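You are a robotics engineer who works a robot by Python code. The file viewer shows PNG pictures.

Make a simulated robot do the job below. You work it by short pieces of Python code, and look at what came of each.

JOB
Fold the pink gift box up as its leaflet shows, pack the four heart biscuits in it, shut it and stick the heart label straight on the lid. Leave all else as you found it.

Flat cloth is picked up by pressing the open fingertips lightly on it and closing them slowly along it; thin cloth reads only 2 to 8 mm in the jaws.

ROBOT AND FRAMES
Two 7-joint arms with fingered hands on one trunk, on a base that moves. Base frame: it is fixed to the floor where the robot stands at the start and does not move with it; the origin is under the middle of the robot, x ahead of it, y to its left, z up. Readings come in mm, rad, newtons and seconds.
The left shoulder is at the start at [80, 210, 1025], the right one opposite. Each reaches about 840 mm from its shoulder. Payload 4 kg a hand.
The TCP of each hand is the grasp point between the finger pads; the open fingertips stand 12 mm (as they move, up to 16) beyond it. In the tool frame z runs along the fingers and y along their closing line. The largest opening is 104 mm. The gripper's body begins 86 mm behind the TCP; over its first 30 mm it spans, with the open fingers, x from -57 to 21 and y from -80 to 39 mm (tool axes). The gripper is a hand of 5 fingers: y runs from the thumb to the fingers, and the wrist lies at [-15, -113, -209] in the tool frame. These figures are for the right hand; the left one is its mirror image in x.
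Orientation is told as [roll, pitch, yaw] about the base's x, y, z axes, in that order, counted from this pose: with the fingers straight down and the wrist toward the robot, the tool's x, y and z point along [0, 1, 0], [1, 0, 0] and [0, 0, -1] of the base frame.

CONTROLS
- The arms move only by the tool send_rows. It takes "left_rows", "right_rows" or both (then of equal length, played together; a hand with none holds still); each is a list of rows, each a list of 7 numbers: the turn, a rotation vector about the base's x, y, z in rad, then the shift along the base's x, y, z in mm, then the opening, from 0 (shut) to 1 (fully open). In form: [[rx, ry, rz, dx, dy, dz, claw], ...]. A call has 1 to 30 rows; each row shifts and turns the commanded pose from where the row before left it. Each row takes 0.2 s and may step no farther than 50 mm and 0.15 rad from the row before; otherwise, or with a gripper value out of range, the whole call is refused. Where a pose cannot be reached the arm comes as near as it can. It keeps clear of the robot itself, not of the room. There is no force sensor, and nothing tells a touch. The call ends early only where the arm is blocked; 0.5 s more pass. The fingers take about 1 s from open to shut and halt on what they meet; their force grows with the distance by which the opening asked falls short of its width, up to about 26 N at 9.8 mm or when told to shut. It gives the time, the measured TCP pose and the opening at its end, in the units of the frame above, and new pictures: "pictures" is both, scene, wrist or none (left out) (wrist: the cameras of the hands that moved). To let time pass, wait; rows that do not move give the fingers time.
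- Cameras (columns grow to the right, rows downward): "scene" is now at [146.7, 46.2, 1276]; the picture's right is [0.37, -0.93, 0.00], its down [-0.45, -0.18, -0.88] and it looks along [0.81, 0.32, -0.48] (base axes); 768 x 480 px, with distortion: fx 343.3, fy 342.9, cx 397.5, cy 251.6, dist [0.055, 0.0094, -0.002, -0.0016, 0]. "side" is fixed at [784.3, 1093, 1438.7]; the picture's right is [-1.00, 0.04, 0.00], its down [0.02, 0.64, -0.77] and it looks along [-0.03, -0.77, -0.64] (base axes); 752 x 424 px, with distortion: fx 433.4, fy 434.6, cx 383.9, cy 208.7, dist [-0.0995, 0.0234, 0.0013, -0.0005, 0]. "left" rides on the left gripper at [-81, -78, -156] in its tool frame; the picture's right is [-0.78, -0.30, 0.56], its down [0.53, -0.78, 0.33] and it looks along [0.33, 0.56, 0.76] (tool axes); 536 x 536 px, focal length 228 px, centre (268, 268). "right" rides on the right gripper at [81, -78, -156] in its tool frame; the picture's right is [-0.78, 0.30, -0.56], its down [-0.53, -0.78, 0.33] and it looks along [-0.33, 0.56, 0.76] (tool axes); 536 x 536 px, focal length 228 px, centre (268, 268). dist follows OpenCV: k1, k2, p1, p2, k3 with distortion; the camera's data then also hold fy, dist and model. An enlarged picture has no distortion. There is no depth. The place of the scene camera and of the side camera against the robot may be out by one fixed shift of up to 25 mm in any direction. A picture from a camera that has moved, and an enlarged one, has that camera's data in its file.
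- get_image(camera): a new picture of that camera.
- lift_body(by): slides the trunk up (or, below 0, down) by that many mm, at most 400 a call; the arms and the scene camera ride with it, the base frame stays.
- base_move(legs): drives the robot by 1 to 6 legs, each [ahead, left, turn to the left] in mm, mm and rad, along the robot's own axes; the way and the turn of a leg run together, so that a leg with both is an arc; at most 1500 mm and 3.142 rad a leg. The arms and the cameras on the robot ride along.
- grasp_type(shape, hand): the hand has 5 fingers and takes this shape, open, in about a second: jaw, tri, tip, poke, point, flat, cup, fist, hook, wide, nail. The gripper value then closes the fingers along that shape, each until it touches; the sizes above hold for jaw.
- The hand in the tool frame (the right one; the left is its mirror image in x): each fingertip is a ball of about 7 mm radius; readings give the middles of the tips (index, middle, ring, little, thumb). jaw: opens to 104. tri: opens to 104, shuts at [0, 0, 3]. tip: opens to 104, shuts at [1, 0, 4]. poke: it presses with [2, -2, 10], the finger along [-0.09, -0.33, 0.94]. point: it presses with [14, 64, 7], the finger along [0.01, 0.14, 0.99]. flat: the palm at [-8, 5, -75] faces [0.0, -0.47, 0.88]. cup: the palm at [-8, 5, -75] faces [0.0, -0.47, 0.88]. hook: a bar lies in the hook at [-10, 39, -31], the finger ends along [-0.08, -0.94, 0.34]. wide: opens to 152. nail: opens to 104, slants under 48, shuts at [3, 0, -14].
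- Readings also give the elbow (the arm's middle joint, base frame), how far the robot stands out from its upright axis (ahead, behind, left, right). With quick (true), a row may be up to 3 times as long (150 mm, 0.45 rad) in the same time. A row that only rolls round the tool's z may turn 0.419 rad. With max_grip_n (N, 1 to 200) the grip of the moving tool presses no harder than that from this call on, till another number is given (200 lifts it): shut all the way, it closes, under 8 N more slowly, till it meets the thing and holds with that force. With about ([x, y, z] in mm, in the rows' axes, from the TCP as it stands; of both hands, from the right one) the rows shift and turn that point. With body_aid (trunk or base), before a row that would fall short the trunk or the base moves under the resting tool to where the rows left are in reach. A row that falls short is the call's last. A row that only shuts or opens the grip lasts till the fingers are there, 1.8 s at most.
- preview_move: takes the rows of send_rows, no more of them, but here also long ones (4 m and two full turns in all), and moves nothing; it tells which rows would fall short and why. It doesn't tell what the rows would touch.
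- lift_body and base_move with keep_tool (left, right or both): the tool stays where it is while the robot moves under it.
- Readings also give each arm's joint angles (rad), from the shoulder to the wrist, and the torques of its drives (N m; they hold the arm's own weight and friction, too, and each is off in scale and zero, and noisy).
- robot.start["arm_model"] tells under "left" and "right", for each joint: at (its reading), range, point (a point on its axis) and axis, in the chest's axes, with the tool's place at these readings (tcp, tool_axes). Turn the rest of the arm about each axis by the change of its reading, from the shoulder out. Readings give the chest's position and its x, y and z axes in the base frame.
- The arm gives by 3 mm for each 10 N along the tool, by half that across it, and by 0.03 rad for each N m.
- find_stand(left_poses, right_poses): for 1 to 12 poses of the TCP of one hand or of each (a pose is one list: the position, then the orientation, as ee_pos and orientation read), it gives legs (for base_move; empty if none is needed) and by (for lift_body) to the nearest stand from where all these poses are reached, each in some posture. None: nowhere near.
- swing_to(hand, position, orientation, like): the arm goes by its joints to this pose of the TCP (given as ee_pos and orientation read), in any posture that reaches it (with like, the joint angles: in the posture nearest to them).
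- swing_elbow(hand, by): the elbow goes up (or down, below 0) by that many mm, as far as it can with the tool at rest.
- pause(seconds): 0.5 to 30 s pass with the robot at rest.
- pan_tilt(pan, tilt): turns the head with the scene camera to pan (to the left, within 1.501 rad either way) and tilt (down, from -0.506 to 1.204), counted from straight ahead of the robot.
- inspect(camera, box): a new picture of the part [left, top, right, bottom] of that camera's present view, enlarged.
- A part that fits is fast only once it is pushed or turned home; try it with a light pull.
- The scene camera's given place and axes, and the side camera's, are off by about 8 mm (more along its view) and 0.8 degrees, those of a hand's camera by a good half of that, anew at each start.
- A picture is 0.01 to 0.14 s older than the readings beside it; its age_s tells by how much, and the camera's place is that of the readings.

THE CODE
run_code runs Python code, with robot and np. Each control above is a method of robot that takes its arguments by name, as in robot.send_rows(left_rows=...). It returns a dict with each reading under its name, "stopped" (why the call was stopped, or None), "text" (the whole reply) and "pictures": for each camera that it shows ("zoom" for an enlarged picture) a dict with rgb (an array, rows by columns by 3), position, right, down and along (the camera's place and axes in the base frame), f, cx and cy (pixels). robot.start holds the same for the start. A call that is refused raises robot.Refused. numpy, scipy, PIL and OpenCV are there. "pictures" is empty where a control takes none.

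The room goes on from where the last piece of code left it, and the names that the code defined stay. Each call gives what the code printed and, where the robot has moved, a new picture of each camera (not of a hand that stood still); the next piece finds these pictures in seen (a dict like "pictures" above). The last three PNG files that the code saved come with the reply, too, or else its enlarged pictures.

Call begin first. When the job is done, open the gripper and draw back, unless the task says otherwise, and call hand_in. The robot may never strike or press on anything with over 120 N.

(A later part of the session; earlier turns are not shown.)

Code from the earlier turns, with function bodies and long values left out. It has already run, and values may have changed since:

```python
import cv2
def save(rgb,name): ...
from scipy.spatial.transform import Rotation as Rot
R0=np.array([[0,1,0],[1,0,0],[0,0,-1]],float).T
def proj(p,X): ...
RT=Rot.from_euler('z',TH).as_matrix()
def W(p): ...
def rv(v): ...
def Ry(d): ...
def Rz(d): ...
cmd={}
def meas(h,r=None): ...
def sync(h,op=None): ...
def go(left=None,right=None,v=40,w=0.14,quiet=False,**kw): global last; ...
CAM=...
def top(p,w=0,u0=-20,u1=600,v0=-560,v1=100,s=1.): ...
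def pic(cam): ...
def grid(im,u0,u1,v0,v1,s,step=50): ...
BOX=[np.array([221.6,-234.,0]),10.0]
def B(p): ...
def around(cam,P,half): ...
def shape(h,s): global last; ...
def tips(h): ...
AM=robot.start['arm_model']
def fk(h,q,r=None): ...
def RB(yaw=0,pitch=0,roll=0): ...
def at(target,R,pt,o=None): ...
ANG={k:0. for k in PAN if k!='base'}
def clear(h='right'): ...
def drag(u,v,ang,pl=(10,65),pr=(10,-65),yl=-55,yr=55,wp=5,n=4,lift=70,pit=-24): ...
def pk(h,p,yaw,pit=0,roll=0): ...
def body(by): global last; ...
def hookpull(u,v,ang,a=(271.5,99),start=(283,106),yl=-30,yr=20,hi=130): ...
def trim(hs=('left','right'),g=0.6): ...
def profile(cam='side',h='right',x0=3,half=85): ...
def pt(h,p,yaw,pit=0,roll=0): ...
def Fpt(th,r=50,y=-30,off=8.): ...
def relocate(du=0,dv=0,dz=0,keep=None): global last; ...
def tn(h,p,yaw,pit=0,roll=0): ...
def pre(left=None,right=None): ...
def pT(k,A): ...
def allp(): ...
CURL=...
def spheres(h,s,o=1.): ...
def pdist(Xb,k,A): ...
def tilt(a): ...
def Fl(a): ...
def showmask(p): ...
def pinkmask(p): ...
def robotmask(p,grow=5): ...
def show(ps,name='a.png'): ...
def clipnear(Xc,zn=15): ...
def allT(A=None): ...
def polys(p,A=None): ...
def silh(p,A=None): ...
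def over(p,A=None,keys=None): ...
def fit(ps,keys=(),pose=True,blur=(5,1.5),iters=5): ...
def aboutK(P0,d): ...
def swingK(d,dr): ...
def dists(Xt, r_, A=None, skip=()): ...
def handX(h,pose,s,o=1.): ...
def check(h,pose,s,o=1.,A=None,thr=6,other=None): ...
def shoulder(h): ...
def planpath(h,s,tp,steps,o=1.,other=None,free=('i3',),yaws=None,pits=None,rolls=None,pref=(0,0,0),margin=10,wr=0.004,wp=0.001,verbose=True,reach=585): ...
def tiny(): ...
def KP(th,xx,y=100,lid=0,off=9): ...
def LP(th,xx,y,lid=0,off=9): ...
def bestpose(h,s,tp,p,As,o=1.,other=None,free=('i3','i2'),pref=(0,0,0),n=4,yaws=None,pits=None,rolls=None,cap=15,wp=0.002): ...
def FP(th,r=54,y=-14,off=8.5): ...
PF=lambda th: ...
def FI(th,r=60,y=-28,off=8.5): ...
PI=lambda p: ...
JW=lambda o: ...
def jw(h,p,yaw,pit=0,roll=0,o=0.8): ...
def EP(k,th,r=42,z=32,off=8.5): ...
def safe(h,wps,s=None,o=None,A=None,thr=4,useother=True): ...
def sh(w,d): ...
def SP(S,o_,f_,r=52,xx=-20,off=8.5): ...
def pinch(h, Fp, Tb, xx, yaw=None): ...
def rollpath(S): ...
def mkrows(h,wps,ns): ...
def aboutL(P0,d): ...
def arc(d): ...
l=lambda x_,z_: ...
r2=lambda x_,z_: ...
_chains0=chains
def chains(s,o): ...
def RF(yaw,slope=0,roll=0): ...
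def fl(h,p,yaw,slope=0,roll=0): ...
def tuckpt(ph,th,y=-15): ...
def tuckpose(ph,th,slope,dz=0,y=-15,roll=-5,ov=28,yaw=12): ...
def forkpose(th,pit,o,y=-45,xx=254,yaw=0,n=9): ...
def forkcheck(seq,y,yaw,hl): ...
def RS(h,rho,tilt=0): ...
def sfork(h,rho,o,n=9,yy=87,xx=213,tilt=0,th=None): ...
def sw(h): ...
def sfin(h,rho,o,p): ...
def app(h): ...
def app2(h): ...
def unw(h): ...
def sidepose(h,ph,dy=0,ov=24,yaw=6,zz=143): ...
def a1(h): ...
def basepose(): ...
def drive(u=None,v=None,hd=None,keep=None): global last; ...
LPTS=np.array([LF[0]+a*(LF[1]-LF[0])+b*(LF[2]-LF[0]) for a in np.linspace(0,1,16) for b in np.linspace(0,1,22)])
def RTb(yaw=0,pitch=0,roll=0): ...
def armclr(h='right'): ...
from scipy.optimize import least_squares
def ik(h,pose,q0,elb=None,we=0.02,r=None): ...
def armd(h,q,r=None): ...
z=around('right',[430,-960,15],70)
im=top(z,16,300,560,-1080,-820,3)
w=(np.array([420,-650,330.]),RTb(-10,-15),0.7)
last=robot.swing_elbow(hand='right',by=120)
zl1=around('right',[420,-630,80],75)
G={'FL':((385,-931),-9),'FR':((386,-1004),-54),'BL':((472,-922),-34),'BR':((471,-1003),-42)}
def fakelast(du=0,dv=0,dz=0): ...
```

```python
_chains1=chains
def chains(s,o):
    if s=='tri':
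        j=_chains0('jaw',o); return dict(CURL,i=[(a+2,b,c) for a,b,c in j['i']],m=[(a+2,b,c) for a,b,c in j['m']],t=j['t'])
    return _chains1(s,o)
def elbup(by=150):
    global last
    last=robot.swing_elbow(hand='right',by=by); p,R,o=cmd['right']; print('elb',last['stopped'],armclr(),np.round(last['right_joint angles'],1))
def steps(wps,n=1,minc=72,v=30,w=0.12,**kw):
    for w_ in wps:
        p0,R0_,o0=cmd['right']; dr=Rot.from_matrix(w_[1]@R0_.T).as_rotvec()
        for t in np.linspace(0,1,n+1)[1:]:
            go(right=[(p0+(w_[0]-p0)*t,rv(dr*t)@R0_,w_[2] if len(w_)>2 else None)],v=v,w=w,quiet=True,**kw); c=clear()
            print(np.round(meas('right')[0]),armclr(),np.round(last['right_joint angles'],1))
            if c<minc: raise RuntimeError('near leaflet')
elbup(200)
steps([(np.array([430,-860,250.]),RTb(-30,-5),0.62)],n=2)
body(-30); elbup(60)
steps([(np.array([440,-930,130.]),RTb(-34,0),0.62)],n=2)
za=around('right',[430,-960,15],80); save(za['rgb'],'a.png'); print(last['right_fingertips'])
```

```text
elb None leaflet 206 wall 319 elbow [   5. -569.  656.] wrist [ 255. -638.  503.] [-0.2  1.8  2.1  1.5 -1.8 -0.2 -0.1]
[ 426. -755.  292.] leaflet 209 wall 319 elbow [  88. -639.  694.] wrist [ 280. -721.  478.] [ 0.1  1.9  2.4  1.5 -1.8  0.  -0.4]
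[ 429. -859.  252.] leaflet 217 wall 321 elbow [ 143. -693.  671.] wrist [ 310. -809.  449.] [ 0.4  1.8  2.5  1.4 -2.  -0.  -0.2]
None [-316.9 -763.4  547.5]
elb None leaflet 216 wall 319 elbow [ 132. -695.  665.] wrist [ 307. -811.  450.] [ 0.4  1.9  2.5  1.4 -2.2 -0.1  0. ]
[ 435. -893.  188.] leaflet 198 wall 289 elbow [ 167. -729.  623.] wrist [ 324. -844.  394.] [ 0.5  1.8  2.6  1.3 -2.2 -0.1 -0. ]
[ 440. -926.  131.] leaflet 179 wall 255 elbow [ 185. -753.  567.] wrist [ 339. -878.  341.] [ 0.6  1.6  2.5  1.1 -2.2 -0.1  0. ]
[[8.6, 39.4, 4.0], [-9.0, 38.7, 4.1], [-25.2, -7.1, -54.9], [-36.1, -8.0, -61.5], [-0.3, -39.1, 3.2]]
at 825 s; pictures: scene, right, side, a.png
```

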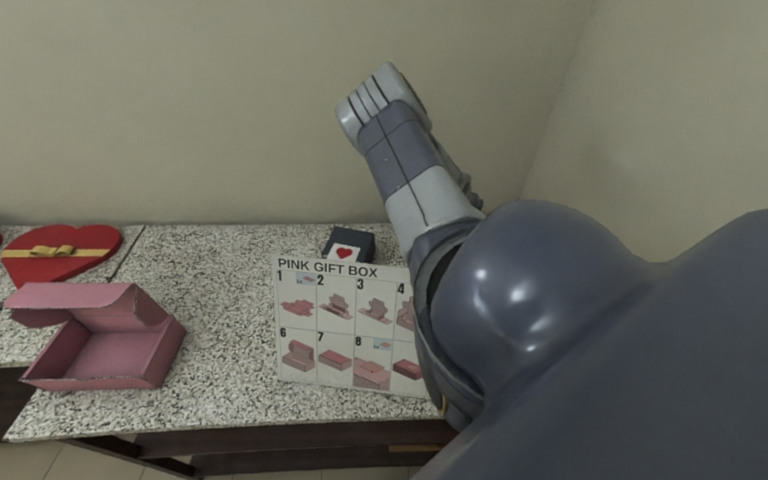

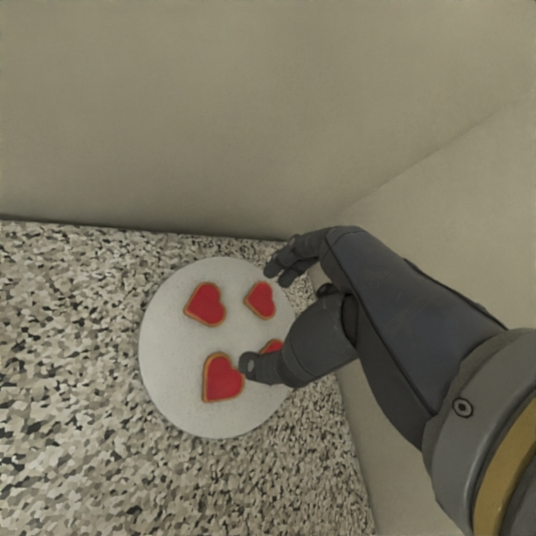

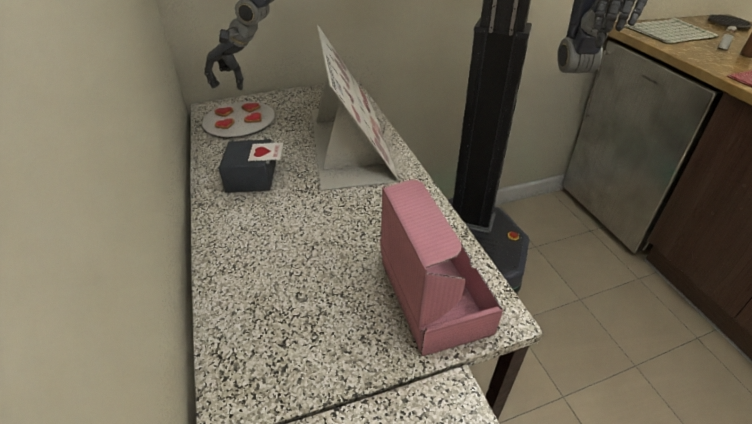

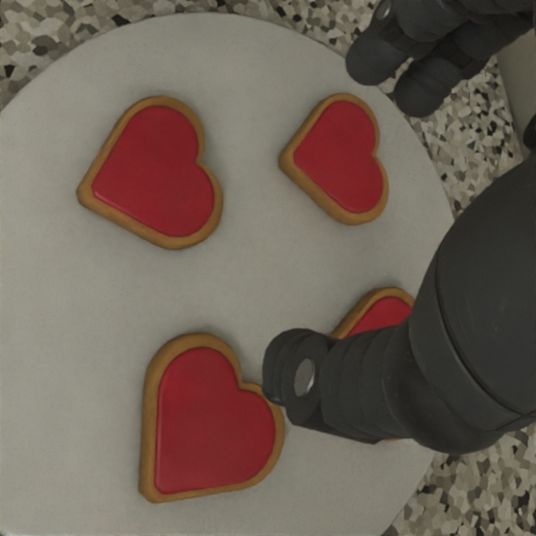

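```python
def icing(p,w,u0=330,u1=530,v0=-1060,v1=-870,s=3.):
    im=top(p,w,u0,u1,v0,v1,s).astype(float); m=((im[...,0]>1.9*im[...,1])&(im[...,0]>60)).astype(np.uint8)
    m=cv2.morphologyEx(m,cv2.MORPH_OPEN,np.ones((3,3))); n,lab,st,ce=cv2.connectedComponentsWithStats(m); out=[]
    for i in range(1,n):
        if st[i,4]/s/s<500: continue
        yy,xx=np.nonzero(lab==i); P=np.c_[u1-yy/s,v1-xx/s]; c=P.mean(0); zc=(P-c)@[1,1j]
        a=np.angle((zc**3).sum())/3; best=None
        for k in range(3):
            b=a+k*2*np.pi/3; q=zc*np.exp(-1j*b); g=np.round(np.c_[q.real,q.imag]).astype(int); S=set(map(tuple,g)); sc=np.mean([(x,-y) in S for x,y in S])
            if best is None or sc>best[0]: best=(sc,b)
        def sym(b):
            q=zc*np.exp(-1j*b); q2=np.conj(q)*np.exp(1j*b); Q=np.c_[c[0]+q2.real,c[1]+q2.imag]
            r_=np.clip(np.round((u1-Q[:,0])*s).astype(int),0,lab.shape[0]-1); c_=np.clip(np.round((v1-Q[:,1])*s).astype(int),0,lab.shape[1]-1); return (lab[r_,c_]==i).mean()
        bs=np.radians(np.arange(0,180,1.)); b=bs[np.argmax([sym(x) for x in bs])]
        q=zc*np.exp(-1j*b)
        if q.real.max()<-q.real.min(): b+=np.pi
        out.append((round(c[0],1),round(c[1],1),round(float((np.degrees(b)+90)%360-90)),round(st[i,4]/s/s)))
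    return sorted([tuple(map(float,o)) for o in out])
zs=around('side',[430,-960,15],75); save(zs['rgb'],'b.png')
for w_ in (12,16,20):
    print(w_); print(' z1 ',icing(z,w_)); print(' za ',icing(za,w_)); print(' side',icing(zs,w_))
```

```text
12
 z1  [(386.0, -930.9, 126.0, 1555.0), (389.4, -1007.6, 76.0, 1554.0), (473.9, -1006.8, 88.0, 1561.0), (474.3, -923.5, 100.0, 1555.0)]
 za  [(382.9, -930.4, 126.0, 1589.0), (471.8, -1006.7, 88.0, 1583.0), (472.0, -922.9, 100.0, 1584.0)]
 side [(383.9, -937.3, 125.0, 1581.0), (387.2, -1013.5, 75.0, 1591.0), (471.2, -1012.4, 87.0, 1593.0), (471.5, -929.9, 100.0, 1592.0)]
16
 z1  [(384.8, -929.8, 126.0, 1527.0), (388.2, -1005.8, 76.0, 1527.0), (472.0, -1005.0, 88.0, 1534.0), (472.3, -922.5, 100.0, 1529.0)]
 za  [(383.5, -928.7, 126.0, 1543.0), (471.1, -1003.9, 88.0, 1537.0), (471.3, -921.3, 100.0, 1537.0)]
 side [(383.9, -929.4, 125.0, 1560.0), (387.2, -1005.1, 75.0, 1571.0), (470.6, -1004.0, 87.0, 1572.0), (471.0, -922.0, 100.0, 1571.0)]
20
 z1  [(383.6, -928.7, 126.0, 1500.0), (387.0, -1004.1, 76.0, 1501.0), (470.1, -1003.3, 88.0, 1506.0), (470.4, -921.4, 100.0, 1502.0)]
 za  [(384.2, -927.1, 126.0, 1499.0), (470.4, -1001.1, 88.0, 1492.0), (470.6, -919.7, 100.0, 1492.0)]
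 side [(383.9, -921.4, 125.0, 1542.0), (387.3, -996.7, 75.0, 1551.0), (470.1, -995.6, 88.0, 1552.0), (470.5, -914.1, 100.0, 1551.0)]
at 825 s; pictures: b.png
```

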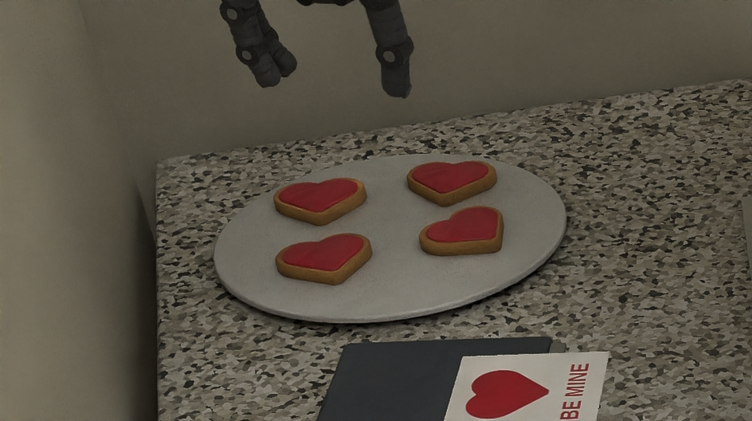

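```python
BI={'BL':(471.3,-921.5,100),'BR':(471,-1004,88),'FL':(384,-929,126),'FR':(387.5,-1005,76)}
def e2(a): return np.array([np.cos(np.radians(a)),np.sin(np.radians(a)),0])
def bgrasp(b,ztip,o=0.62,mode='thumb',sgn=1):
    c=np.array([b[0],b[1],0]); S=c+7.4*e2(b[2]); na=b[2]+45*sgn; n=e2(na)
    P=S-(7.5 if mode=='thumb' else 8.35)*n+[0,0,ztip]; ya=(na-180 if mode=='thumb' else na); ya=(ya+180)%360-180
    return at(P,RTb(ya,0),[0,0,3.7],o)
steps([bgrasp(BI['BL'],70),bgrasp(BI['BL'],32)]); trim(['right'])
go(right=[bgrasp(BI['BL'],21)],v=10); print(tips('right'),armclr())
zs=around('side',[460,-925,15],50); save(zs['rgb'],'b.png'); za=around('right',[465,-925,15],90); save(za['rgb'],'a.png'); print(icing(za,16.3))
```

```text
[ 476. -917.   74.] leaflet 140 wall 267 elbow [ 169. -738.  463.] wrist [ 374. -865.  284.] [ 0.6  1.3  2.2  0.7 -2.1 -0.3  0.3]
[ 476. -917.   38.] leaflet 107 wall 267 elbow [ 158. -752.  422.] wrist [ 375. -865.  247.] [ 0.6  1.1  2.   0.6 -2.1 -0.3  0.5]
right pos [ 476.9 -916.7   24.2] err [ 0.8  1.8 -0.5] rot err [-0.1  0.1 -0.2] gap 64.4 q [0.67, 1.07, 1.94, 0.5, -2.08, -0.36, 0.62] elb [ 151.1 -760.3  408.8]
[[ 514.1 -932.4   20.2]
 [ 503.4 -946.3   20.1]
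 [ 456.7 -933.1   79.2]
 [ 449.7 -941.5   85.8]
 [ 444.8 -894.4   21. ]] leaflet 95 wall 267 elbow [ 153. -761.  407.] wrist [ 376. -865.  234.]
[(389.4, -1004.1, -45.0, 1180.0), (470.9, -921.8, 99.0, 1542.0)]
at 829 s; pictures: scene, right, side, b.png, a.png
```

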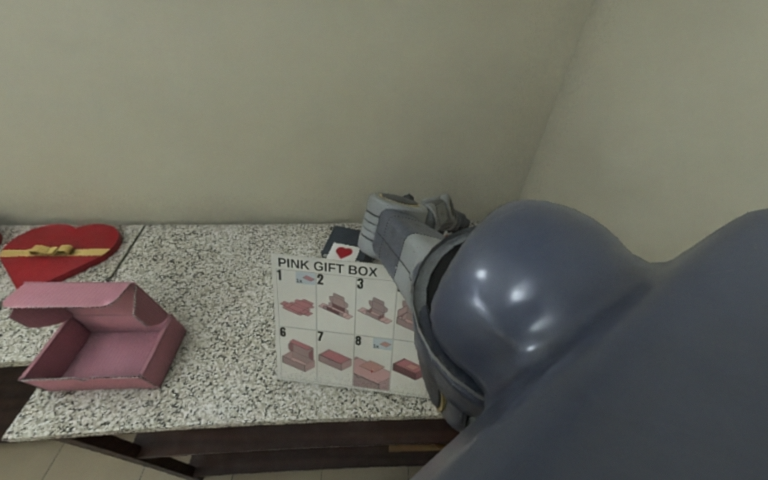

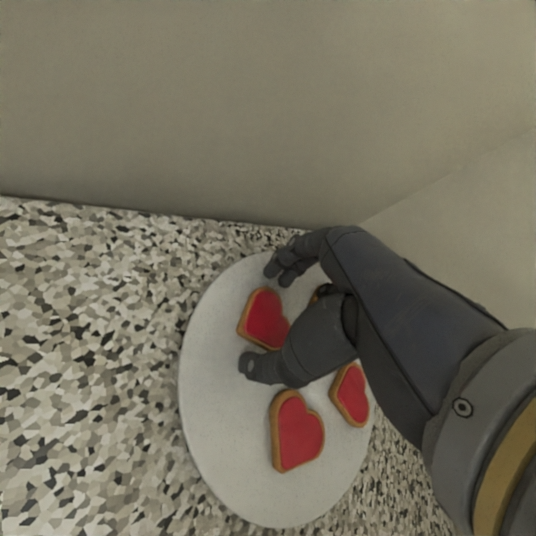

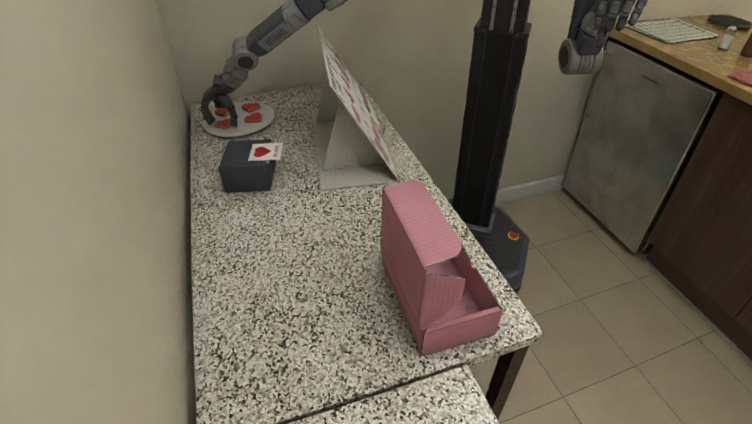

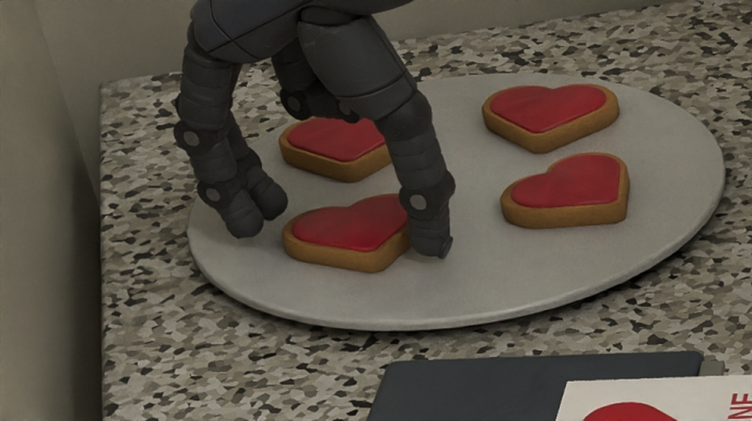

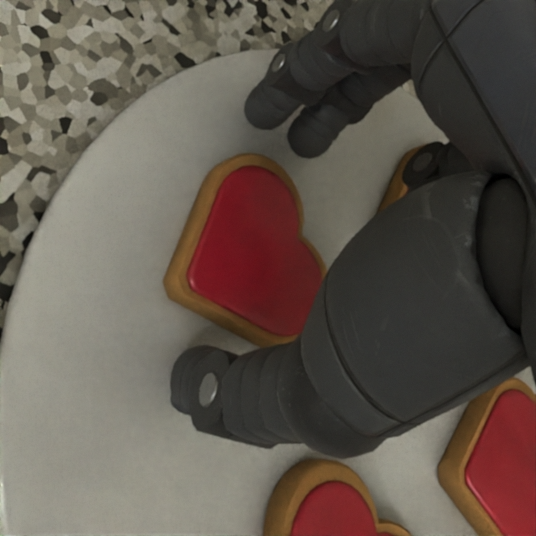

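```python
go(right=[bgrasp(BI['BL'],12)],v=4); print(tips('right')[[0,1,4]],armclr())
last=robot.send_rows(right_rows=[[0,0,0,0,0,0,0.0]],max_grip_n=6); cmd['right'][2]=0.
print(last['right_finger_gap'],last['right_fingertips']); print(tips('right')[[0,1,4]])
go(right=[(cmd['right'][0]+[0,0,24],cmd['right'][1],0.)],v=6); print(last['right_fingertips'])
zs=around('side',[460,-925,25],50); save(zs['rgb'],'b.png'); za=around('right',[475,-920,35],90); save(za['rgb'],'a.png')
```

```text
right pos [ 475.3 -917.6   20.2] err [-0.8  1.   4.5] rot err [-0.2  0.  -0. ] gap 64.4 q [0.69, 1.05, 1.9, 0.45, -2.09, -0.38, 0.68] elb [ 147.1 -764.7  402.6]
[[ 512.5 -933.1   16.3]
 [ 501.9 -946.9   16.9]
 [ 442.4 -894.2   16.6]] leaflet 91 wall 267 elbow [ 149. -767.  401.] wrist [ 376. -865.  230.]
57.9 [[8.9, 34.8, 4.5], [-9.1, 32.2, 2.5], [-25.2, -7.1, -54.9], [-36.1, -8.0, -61.5], [-0.9, -39.7, 3.6]]
[[ 509.5 -929.9   15.9]
 [ 497.  -943.1   17.9]
 [ 442.8 -895.2   16.6]]
right pos [ 476.4 -916.7   39.9] err [0.3 1.8 0.2] rot err [-0.2  0.2 -0.2] gap 38.8 q [0.63, 1.12, 1.99, 0.58, -2.03, -0.36, 0.53] elb [ 153.4 -751.2  417.5]
[[9.7, 17.5, 3.9], [-9.8, 17.1, 4.2], [-25.2, -7.1, -54.9], [-36.1, -8.0, -61.5], [-0.1, -38.8, 3.2]]
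at 832 s; pictures: scene, right, side, b.png, a.png
```

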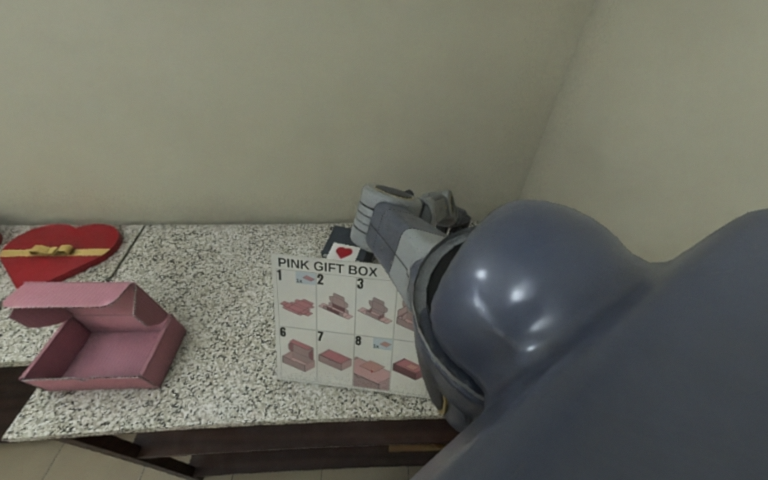

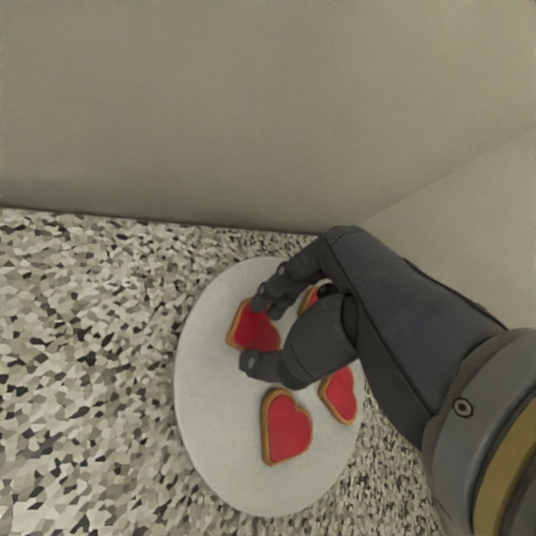

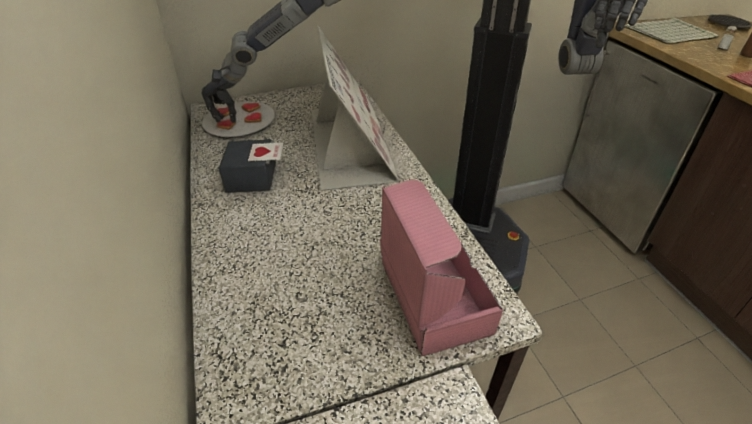

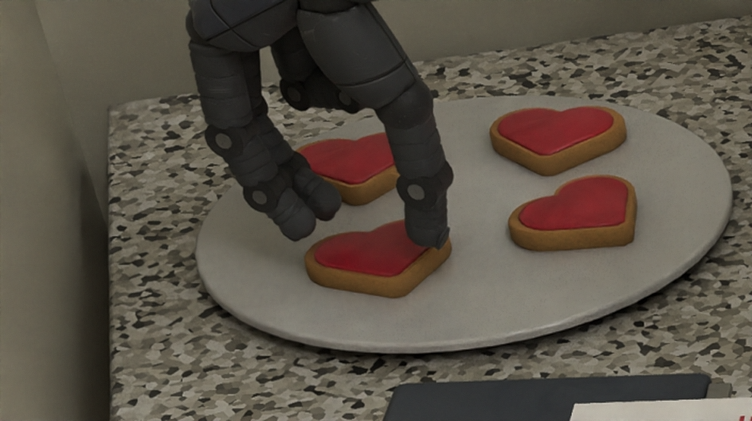

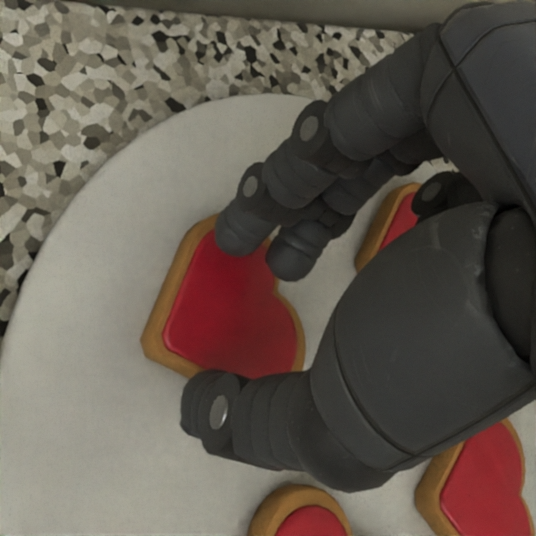

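```python
go(right=[(cmd['right'][0]+[0,0,4],cmd['right'][1],0.62)],quiet=True); last=robot.pause(seconds=0.7)
zs=around('side',[465,-920,22],28); im=zs['rgb'].copy()
for t in tips('right')[[0,1,4]]:
    q=np.ravel(proj(zs,W(t))); cv2.circle(im,(int(q[0]),int(q[1])),int(7*zs['f']/np.linalg.norm(W(t)-zs['position'])),(0,255,0),1)
za=around('right',[470,-920,16],90); b=[x for x in icing(za,16.3) if x[0]>440 and x[1]>-960][0]; print(b,icing(zs,16.3))
def heart(b,z,a=33.4):
    S=np.array([b[0],b[1],z])+7.4*e2(b[2]); n1,n2=e2(b[2]+45),e2(b[2]-45); P=[S+a/2*(n1+n2)]
    P+=[S-a/2*n2+a/2*e2(b[2]+45+t) for t in np.linspace(0,180,12)]+[S-a/2*n1+a/2*e2(b[2]+135+t) for t in np.linspace(0,180,12)]
    return np.array(P)
def drawh(im,p,b,z,col): cv2.polylines(im,[np.round(np.array([np.ravel(proj(p,W(x))) for x in heart(b,z)])).astype(np.int32)],True,col,1)
ia=za['rgb'].copy()
for zz,col in ((15.5,(255,255,0)),(5.5,(0,255,255))): drawh(im,zs,b,zz,col); drawh(ia,za,b,zz,col)
for t in tips('right')[[0,1,4]]:
    q=np.ravel(proj(za,W(t))); cv2.circle(ia,(int(q[0]),int(q[1])),int(7*za['f']/np.linalg.norm(W(t)-za['position'])),(0,255,0),1)
save(im,'b.png'); save(cv2.resize(ia,None,fx=1.5,fy=1.5,interpolation=cv2.INTER_CUBIC),'a.png')
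```

```text
(466.0, -918.1, 102.0, 1513.0) [(390.6, -1004.4, 207.0, 1320.0), (392.1, -928.3, 243.0, 875.0), (466.9, -916.1, 171.0, 1440.0), (473.1, -1003.0, 223.0, 1346.0)]
at 835 s; pictures: scene, right, side, b.png, a.png
```

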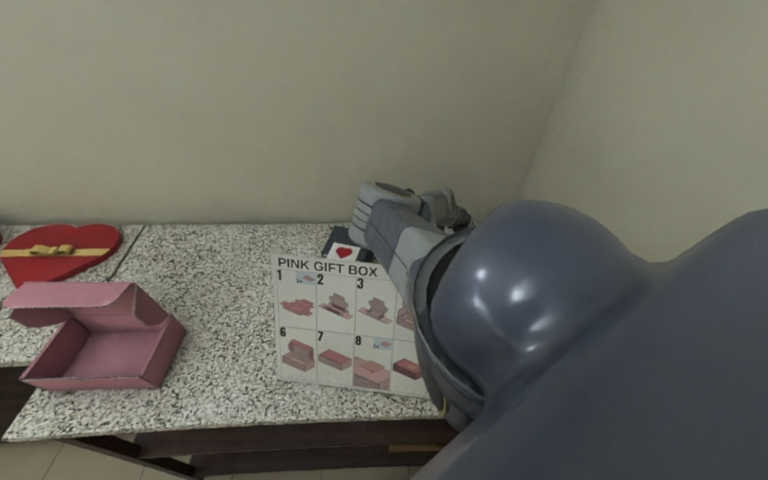

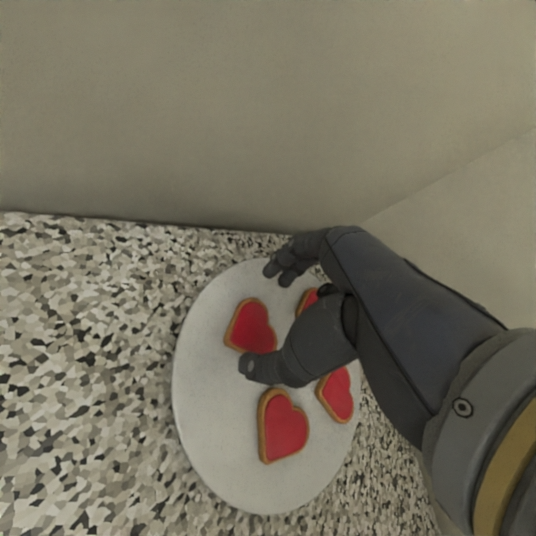

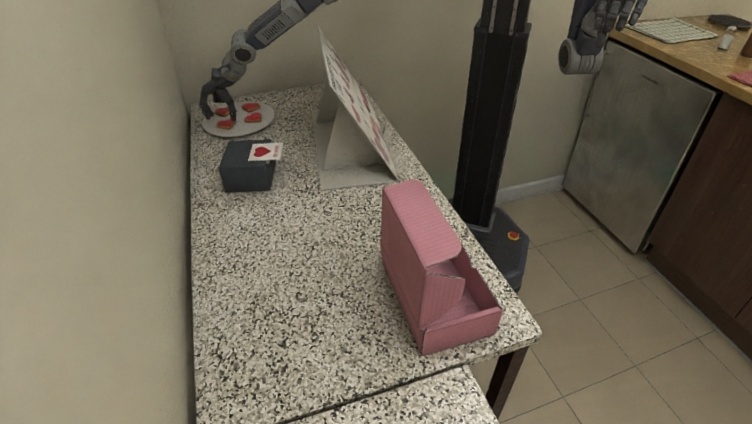

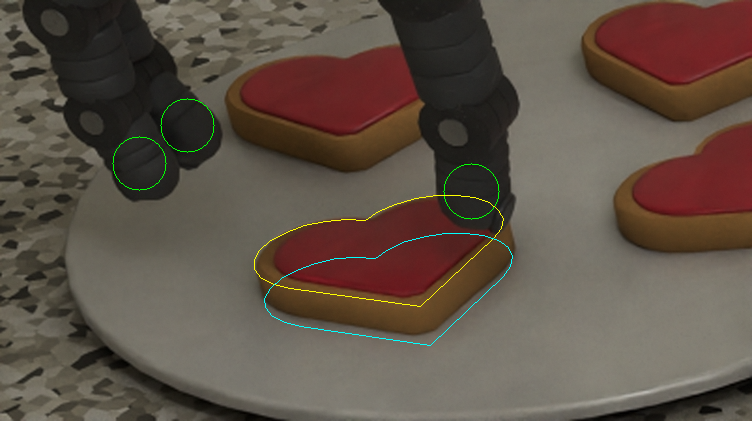

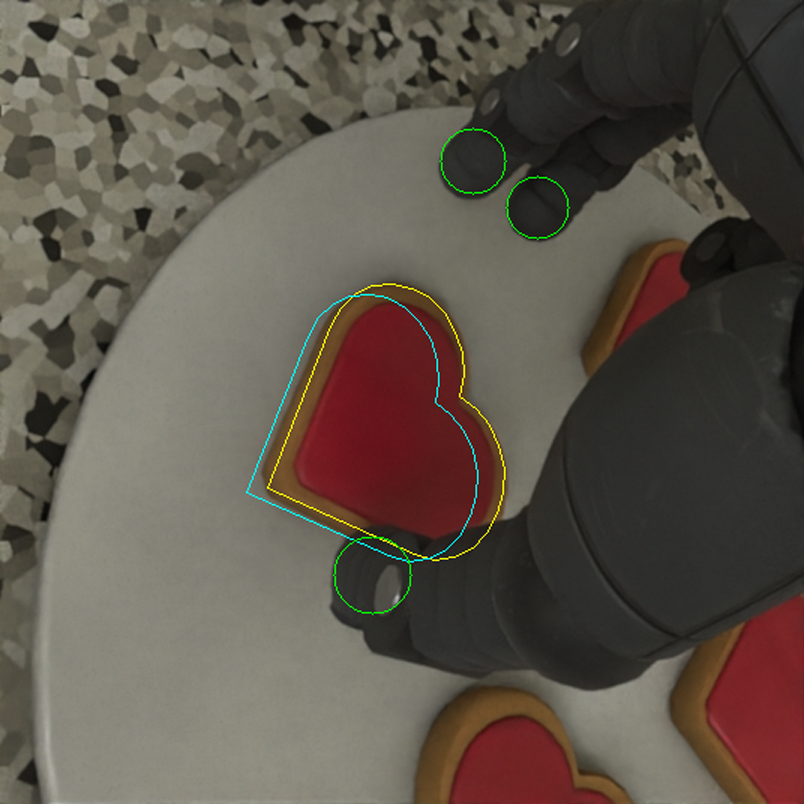

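```python
BI['BL']=b[:3]
def settle(w,n=2,tol=0.4):
    # reach pose w accurately in free air
    global last
    go(right=[w],v=5,quiet=True)
    for _ in range(n):
        p,R=meas('right'); e=w[0]-p
        if np.abs(e).max()<tol: break
        last=robot.send_rows(right_rows=[[0,0,0,*(RT@e*0.8).tolist(),cmd['right'][2]]])
    print('at',np.round(meas('right')[0]-w[0],1))
go(right=[bgrasp(BI['BL'],28)],v=8,quiet=True); trim(['right'])
settle(bgrasp(BI['BL'],20)); go(right=[bgrasp(BI['BL'],17.7)],v=2); print(tips('right')[[0,1,4]],armclr())
last=robot.send_rows(right_rows=[[0,0,0,0,0,0,0.0]],max_grip_n=8); cmd['right'][2]=0.; last=robot.pause(seconds=0.8)
print(last['right_finger_gap'],last['right_fingertips']); print(tips('right')[[0,1,4]])
go(right=[(cmd['right'][0]+[0,0,16],cmd['right'][1],0.)],v=4); print(last['right_fingertips'])
zs=around('side',[465,-920,25],40); save(zs['rgb'],'b.png'); za=around('right',[470,-920,35],90); save(za['rgb'],'a.png')
```

```text
at [0.3 1.3 1.3]
right pos [ 470.2 -913.6   22. ] err [-0.5  1.3  0.6] rot err [-0.4  0.2  0.2] gap 66.4 q [0.64, 1.08, 1.99, 0.55, -2.01, -0.32, 0.49] elb [ 150.6 -752.4  411.4]
[[ 508.8 -928.2   17.9]
 [ 498.3 -942.1   18.9]
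 [ 435.4 -891.2   18.9]] leaflet 92 wall 268 elbow [ 151. -755.  409.] wrist [ 366. -865.  231.]
42.3 [[9.4, 26.1, 4.0], [-8.9, 26.2, 4.0], [-24.3, -6.9, -62.7], [-35.5, -8.2, -69.0], [0.1, -33.2, 2.7]]
[[ 497.3 -919.8   18. ]
 [ 487.4 -935.2   18.1]
 [ 442.5 -895.3   19.2]]
right pos [ 469.9 -914.    37.4] err [-0.8  0.9  0. ] rot err [-0.4  0.   0.1] gap 42.2 q [0.62, 1.15, 2.1, 0.63, -2.05, -0.29, 0.42] elb [ 159.1 -749.3  434.8]
[[9.4, 26.1, 4.0], [-8.9, 26.2, 4.0], [-24.8, -4.4, -65.5], [-37.3, -6.3, -70.4], [0.1, -33.2, 2.7]]
at 841 s; pictures: scene, right, side, b.png, a.png
```

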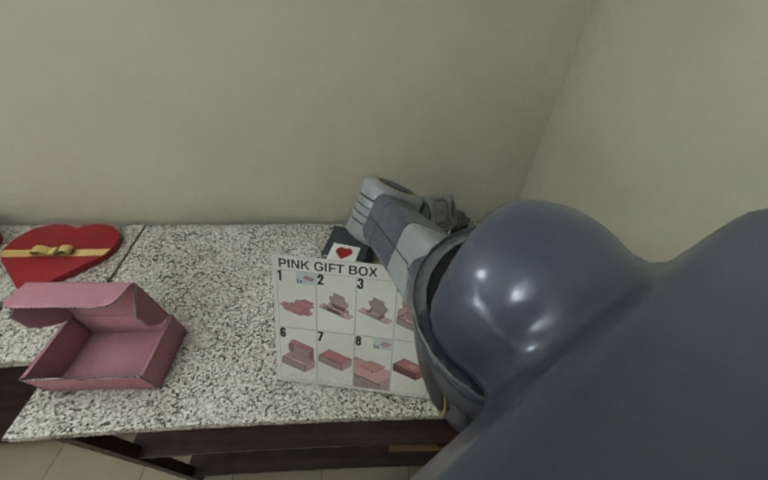

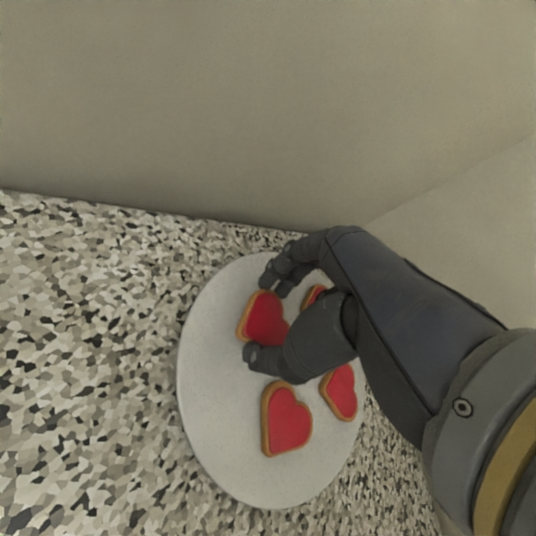

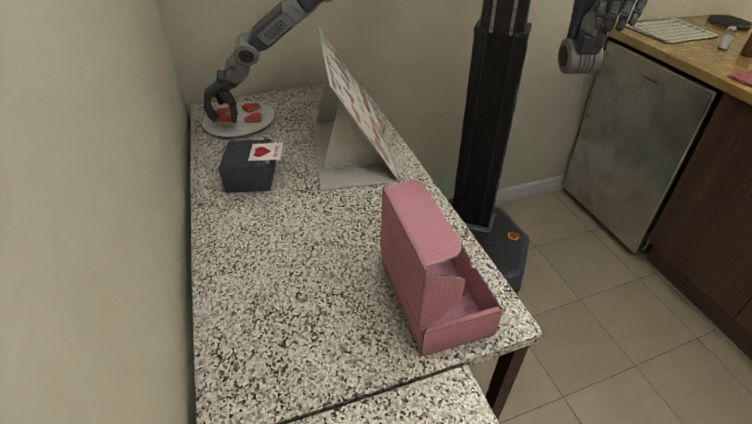

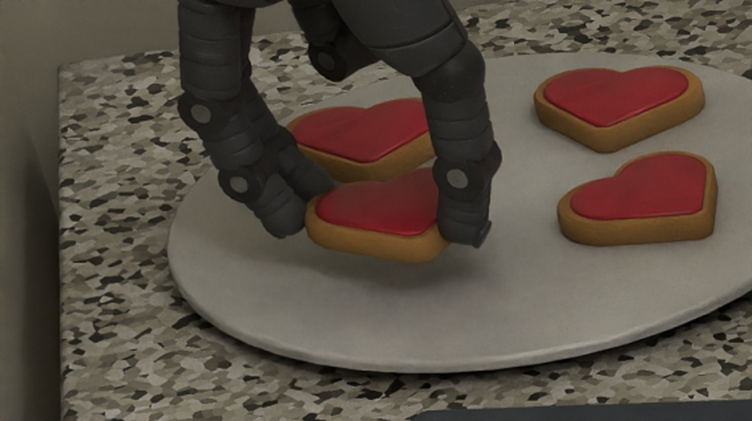

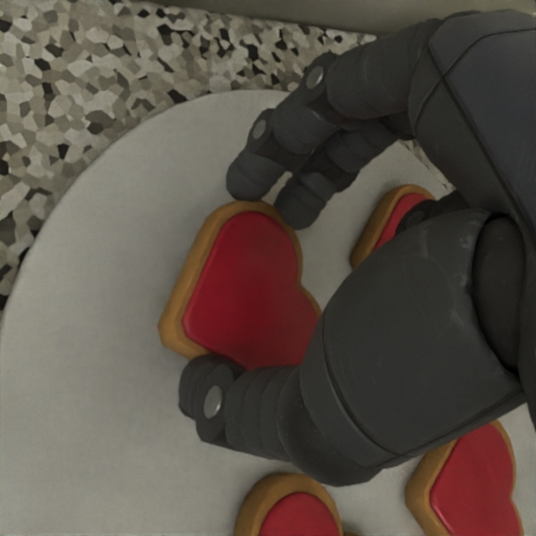

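```python
def held(p=None):
    p=p or pic('right'); P,R=meas('right'); zz=around('right',P+R@[0,-3,6],60); return zz
h0=held()
last=robot.pause(seconds=4)
last=robot.send_rows(right_rows=[[0,0,0,0,0,12,0],[0,0,0,0,0,-12,0]]*2+[[0,0,0,0,15,0,0],[0,0,0,0,-15,0,0]]*2)
last=robot.pause(seconds=4); print(last['right_finger_gap'],last['right_fingertips'])
h1=held(); save(np.hstack([h0['rgb'],h1['rgb']]),'a.png')
zs=around('side',[465,-920,25],40); save(zs['rgb'],'b.png')
```

```text
42.8 [[8.9, 25.7, 3.5], [-8.9, 26.2, 4.0], [-24.8, -4.4, -65.5], [-37.3, -6.3, -70.4], [1.3, -33.1, 2.9]]
at 851 s; pictures: scene, side, a.png, b.png
```

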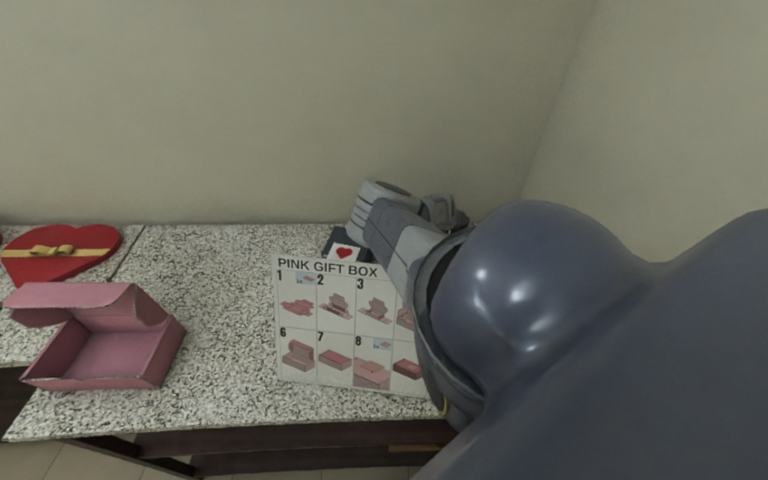

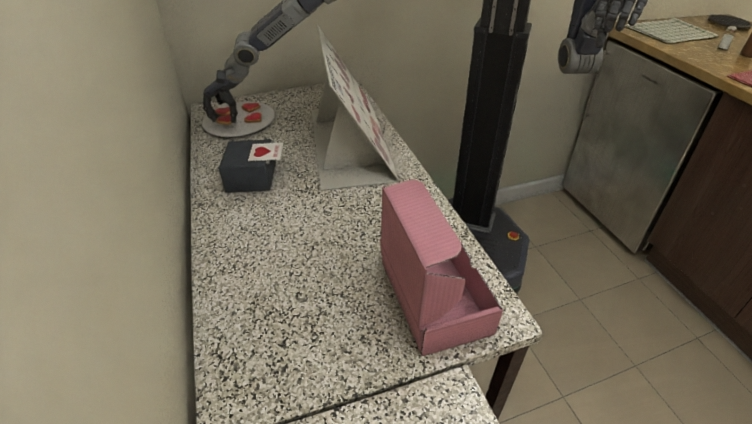

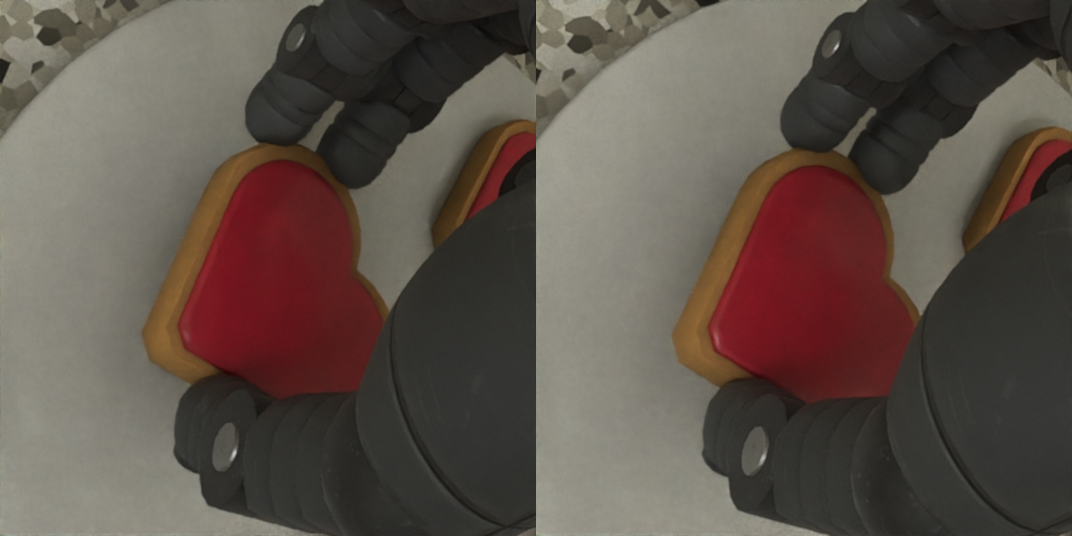

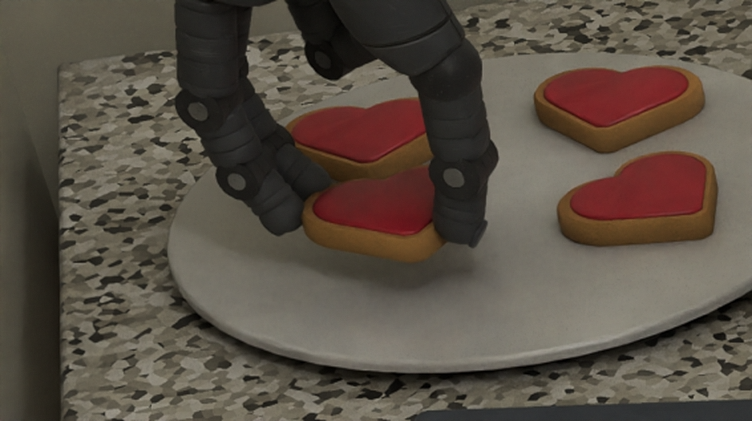

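```python
ANG.update(fL=86,fR=82,tuck=84,lid=-2)
def bplace(x,y,ya,z,o): return at(B([x,y,z]),RB(ya,0),[0,0,3.7],o)
def minclr(w,o):
    X,r_,nm=handX('right',w,'tri',o); D=dists(X,r_); return min(D[k].min() for k in D if k not in('base','table'))
for ya in (0,20,35,45,55,65):
    print('yaw',ya)
    for y in (55,40,25,0,-25,-40,-55):
        print('  y',y,[int(min(minclr(bplace(x,y,ya,z,0.58),0.58) for z in (12,50,90))) for x in (-40,-30,-20,-10,0,10,20)])
```

```text
yaw 0
  y 55 [1, -7, -9, 0, 0, -8, -8]
  y 40 [1, -7, -9, 0, 0, -8, -8]
  y 25 [1, -7, -9, 0, 0, -8, -8]
  y 0 [1, -7, -9, 0, 0, -8, -8]
  y -25 [1, -7, -9, 0, 0, -8, -8]
  y -40 [1, -7, -9, 0, 0, -8, -8]
  y -55 [-3, -7, -9, -5, -6, -8, -9]
yaw 20
  y 55 [0, -7, -7, 1, -1, -8, -9]
  y 40 [0, -7, -7, 1, -1, -8, -9]
  y 25 [0, -7, -7, 1, -1, -8, -9]
  y 0 [0, -7, -7, 1, -1, -8, -9]
  y -25 [0, -7, -7, 1, -1, -8, -9]
  y -40 [0, -7, -7, 1, -1, -8, -9]
  y -55 [0, -7, -7, 0, -1, -8, -8]
yaw 35
  y 55 [-4, -11, -3, -1, -7, -10, -17]
  y 40 [-4, -11, -3, -1, -7, -10, -17]
  y 25 [-4, -11, -3, -1, -7, -10, -17]
  y 0 [-4, -11, -3, -1, -7, -10, -17]
  y -25 [-4, -11, -3, -1, -7, -10, -17]
  y -40 [-4, -11, -3, -1, -7, -9, -16]
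  y -55 [-4, -11, -3, 0, -4, -8, -13]
yaw 45
  y 55 [-7, -8, -1, -5, -8, -16, -18]
  y 40 [-7, -8, 0, -5, -8, -16, -18]
  y 25 [-7, -8, 0, -5, -8, -16, -18]
  y 0 [-7, -8, 0, -5, -8, -16, -18]
  y -25 [-7, -8, 0, -5, -8, -16, -18]
  y -40 [-7, -8, 0, -5, -8, -14, -18]
  y -55 [-7, -8, 0, -2, -7, -14, -16]
yaw 55
  y 55 [-11, -4, -5, -8, -15, -17, -20]
  y 40 [-11, -3, -3, -8, -15, -17, -20]
  y 25 [-11, -3, -3, -8, -15, -17, -20]
  y 0 [-11, -3, -3, -8, -15, -17, -20]
  y -25 [-11, -3, -3, -8, -15, -17, -19]
  y -40 [-11, -3, -3, -8, -12, -17, -22]
  y -55 [-11, -3, 0, -6, -13, -15, -24]
yaw 65
  y 55 [-8, -8, -8, -13, -17, -22, -32]
  y 40 [-7, 0, -6, -13, -17, -22, -32]
  y 25 [-7, 0, -6, -13, -17, -22, -32]
  y 0 [-7, 0, -6, -13, -17, -22, -32]
  y -25 [-7, 0, -6, -13, -17, -20, -29]
  y -40 [-7, 0, -6, -10, -17, -23, -32]
  y -55 [-7, -3, -4, -10, -14, -23, -28]
at 851 s; pictures: none, as the robot has not moved
```

```python
def minclr2(w,o):
    X,r_,nm=handX('right',w,'tri',o); D=dists(X,r_); k=min((k for k in D if k not in('base','table')),key=lambda k:D[k].min()); return '%d %s-%s'%(D[k].min(),nm[D[k].argmin()],k)
for ya in (0,20,35,45,55,65,80):
    print('yaw',ya,[minclr2(bplace(x,30,ya,12,0.52),0.52) for x in (-35,-25,-15,-5,5)])
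for y in (60,50,40,-30,-40,-50,-60): print('y',y,[minclr2(bplace(-15,y,ya,12,0.52),0.52) for ya in (35,45,55)],[minclr2(bplace(-26,y,ya,12,0.52),0.52) for ya in (55,65,75)])
for z_ in (30,50,70,90,105):
    best=[]
    for pit in (0,-10,-20,-30):
        r=[(minclr(at(B([x,30,z_]),Ry(pit)@RB(45,0),[0,0,3.7]),0.45),x) for x in range(-45,10,5)]; best.append((pit,round(max(r)[0]),max(r)[1]))
    print(z_,best)
```

```text
yaw 0 ['-5 t3-F', '-10 t1-F', '-4 t1-F', '5 t1-F', '-3 m1-K']
yaw 20 ['-7 t3-F', '-11 t1-F', '-2 t1-F', '6 m1-K', '-3 m1-K']
yaw 35 ['-7 t3-F', '-8 t1-F', '1 t1-F', '11 m1-K', '1 m1-K']
yaw 45 ['-10 t1-F', '-3 t1-F', '6 t1-F', '13 l0-lid', '3 l0-lid']
yaw 55 ['-8 t1-F', '1 t1-F', '11 t1-F', '9 wrist-tuck', '0 wrist-tuck']
yaw 65 ['-2 t1-F', '7 t1-F', '3 wrist-tuck', '-6 wrist-tuck', '-16 wrist-tuck']
yaw 80 ['-2 wrist-tuck', '-12 wrist-tuck', '-22 wrist-tuck', '-32 wrist-tuck', '-41 wrist-tuck']
y 60 ['0 i1-iL', '-5 i1-iL', '-8 i1-iL'] ['-8 i1-iL', '-8 i1-iL', '-8 i1-iL']
y 50 ['1 t1-F', '4 i1-iL', '0 i1-iL'] ['0 t1-F', '-4 m1-iL', '-8 m1-iL']
y 40 ['1 t1-F', '6 t1-F', '10 i1-iL'] ['0 t1-F', '5 m1-iL', '-2 wrist-tuck']
y -30 ['1 t1-F', '6 t1-F', '11 t1-F'] ['0 t1-F', '6 t1-F', '1 cuff-fR']
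y -40 ['1 t1-F', '6 t1-F', '7 palm-fR'] ['0 t1-F', '6 t1-F', '1 cuff-fR']
y -50 ['1 t1-F', '6 t1-F', '1 palm-fR'] ['0 t1-F', '1 t1-iR', '-1 t1-iR']
y -60 ['-1 l3-iR', '0 palm-fR', '-4 t1-iR'] ['-4 t1-iR', '-8 t1-iR', '-11 t1-iR']
30 [(0, 15, -10), (-10, 15, 5), (-20, 9, 5), (-30, -2, 5)]
50 [(0, 17, -10), (-10, 21, 0), (-20, 18, 5), (-30, 7, 5)]
70 [(0, 14, -15), (-10, 18, -5), (-20, 22, 0), (-30, 21, 5)]
90 [(0, 13, -45), (-10, 11, -35), (-20, 15, -25), (-30, 18, -15)]
105 [(0, 3, -45), (-10, 13, -45), (-20, 21, -40), (-30, 24, -25)]
at 851 s; pictures: none, as the robot has not moved
```

```python
def entry(y,ya=45,xb=-8,o=None):
    f=lambda x,z,pit: at(B([x,y,z]),Rz(BOX[1])@Ry(pit)@Rz(ya)@R0,[0,0,3.7],o)
    return [f(-80,135,-22),f(-45,113,-22),f(xb-20,92,-20),f(xb,68,-12),f(xb+2,48,-5),f(xb,28,0)]
p,R,_=cmd['right']
steps([(p+[0,0,60],R,0.),(np.array([440,-880,200.]),RTb(-15,0),0.)],v=25)
drive(v=-490)
E=entry(36,o=0.)
route=[(np.array([330,-400,210.]),RTb(15,-5),0.),(np.array([110,-340,170.]),Ry(-15)@RTb(35,0),0.),(np.array([40,-230,150.]),E[0][1],0.),E[0]]
safe('right',[(a,b,0.45) for a,b,_ in route+E[1:]],thr=8); pre(right=route+E[1:])
print(last['right_finger_gap'],armclr())
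```

```text
[ 470. -914.   98.] leaflet 157 wall 267 elbow [ 172. -731.  493.] wrist [ 366. -866.  307.] [ 0.6  1.4  2.2  0.9 -2.  -0.3  0.1]
[ 440. -879.  200.] leaflet 210 wall 280 elbow [ 158. -697.  594.] wrist [ 324. -866.  409.] [ 0.4  1.7  2.3  1.3 -1.2 -0.4 -1. ]
base [-325.1 -491.6   50.9] z 545 t 856.6
safe right []
['every row is in reach']
41.2 leaflet 172 wall 556 elbow [ 153. -421.  594.] wrist [ 320. -590.  409.]
at 857 s; pictures: scene, right, left, side
```

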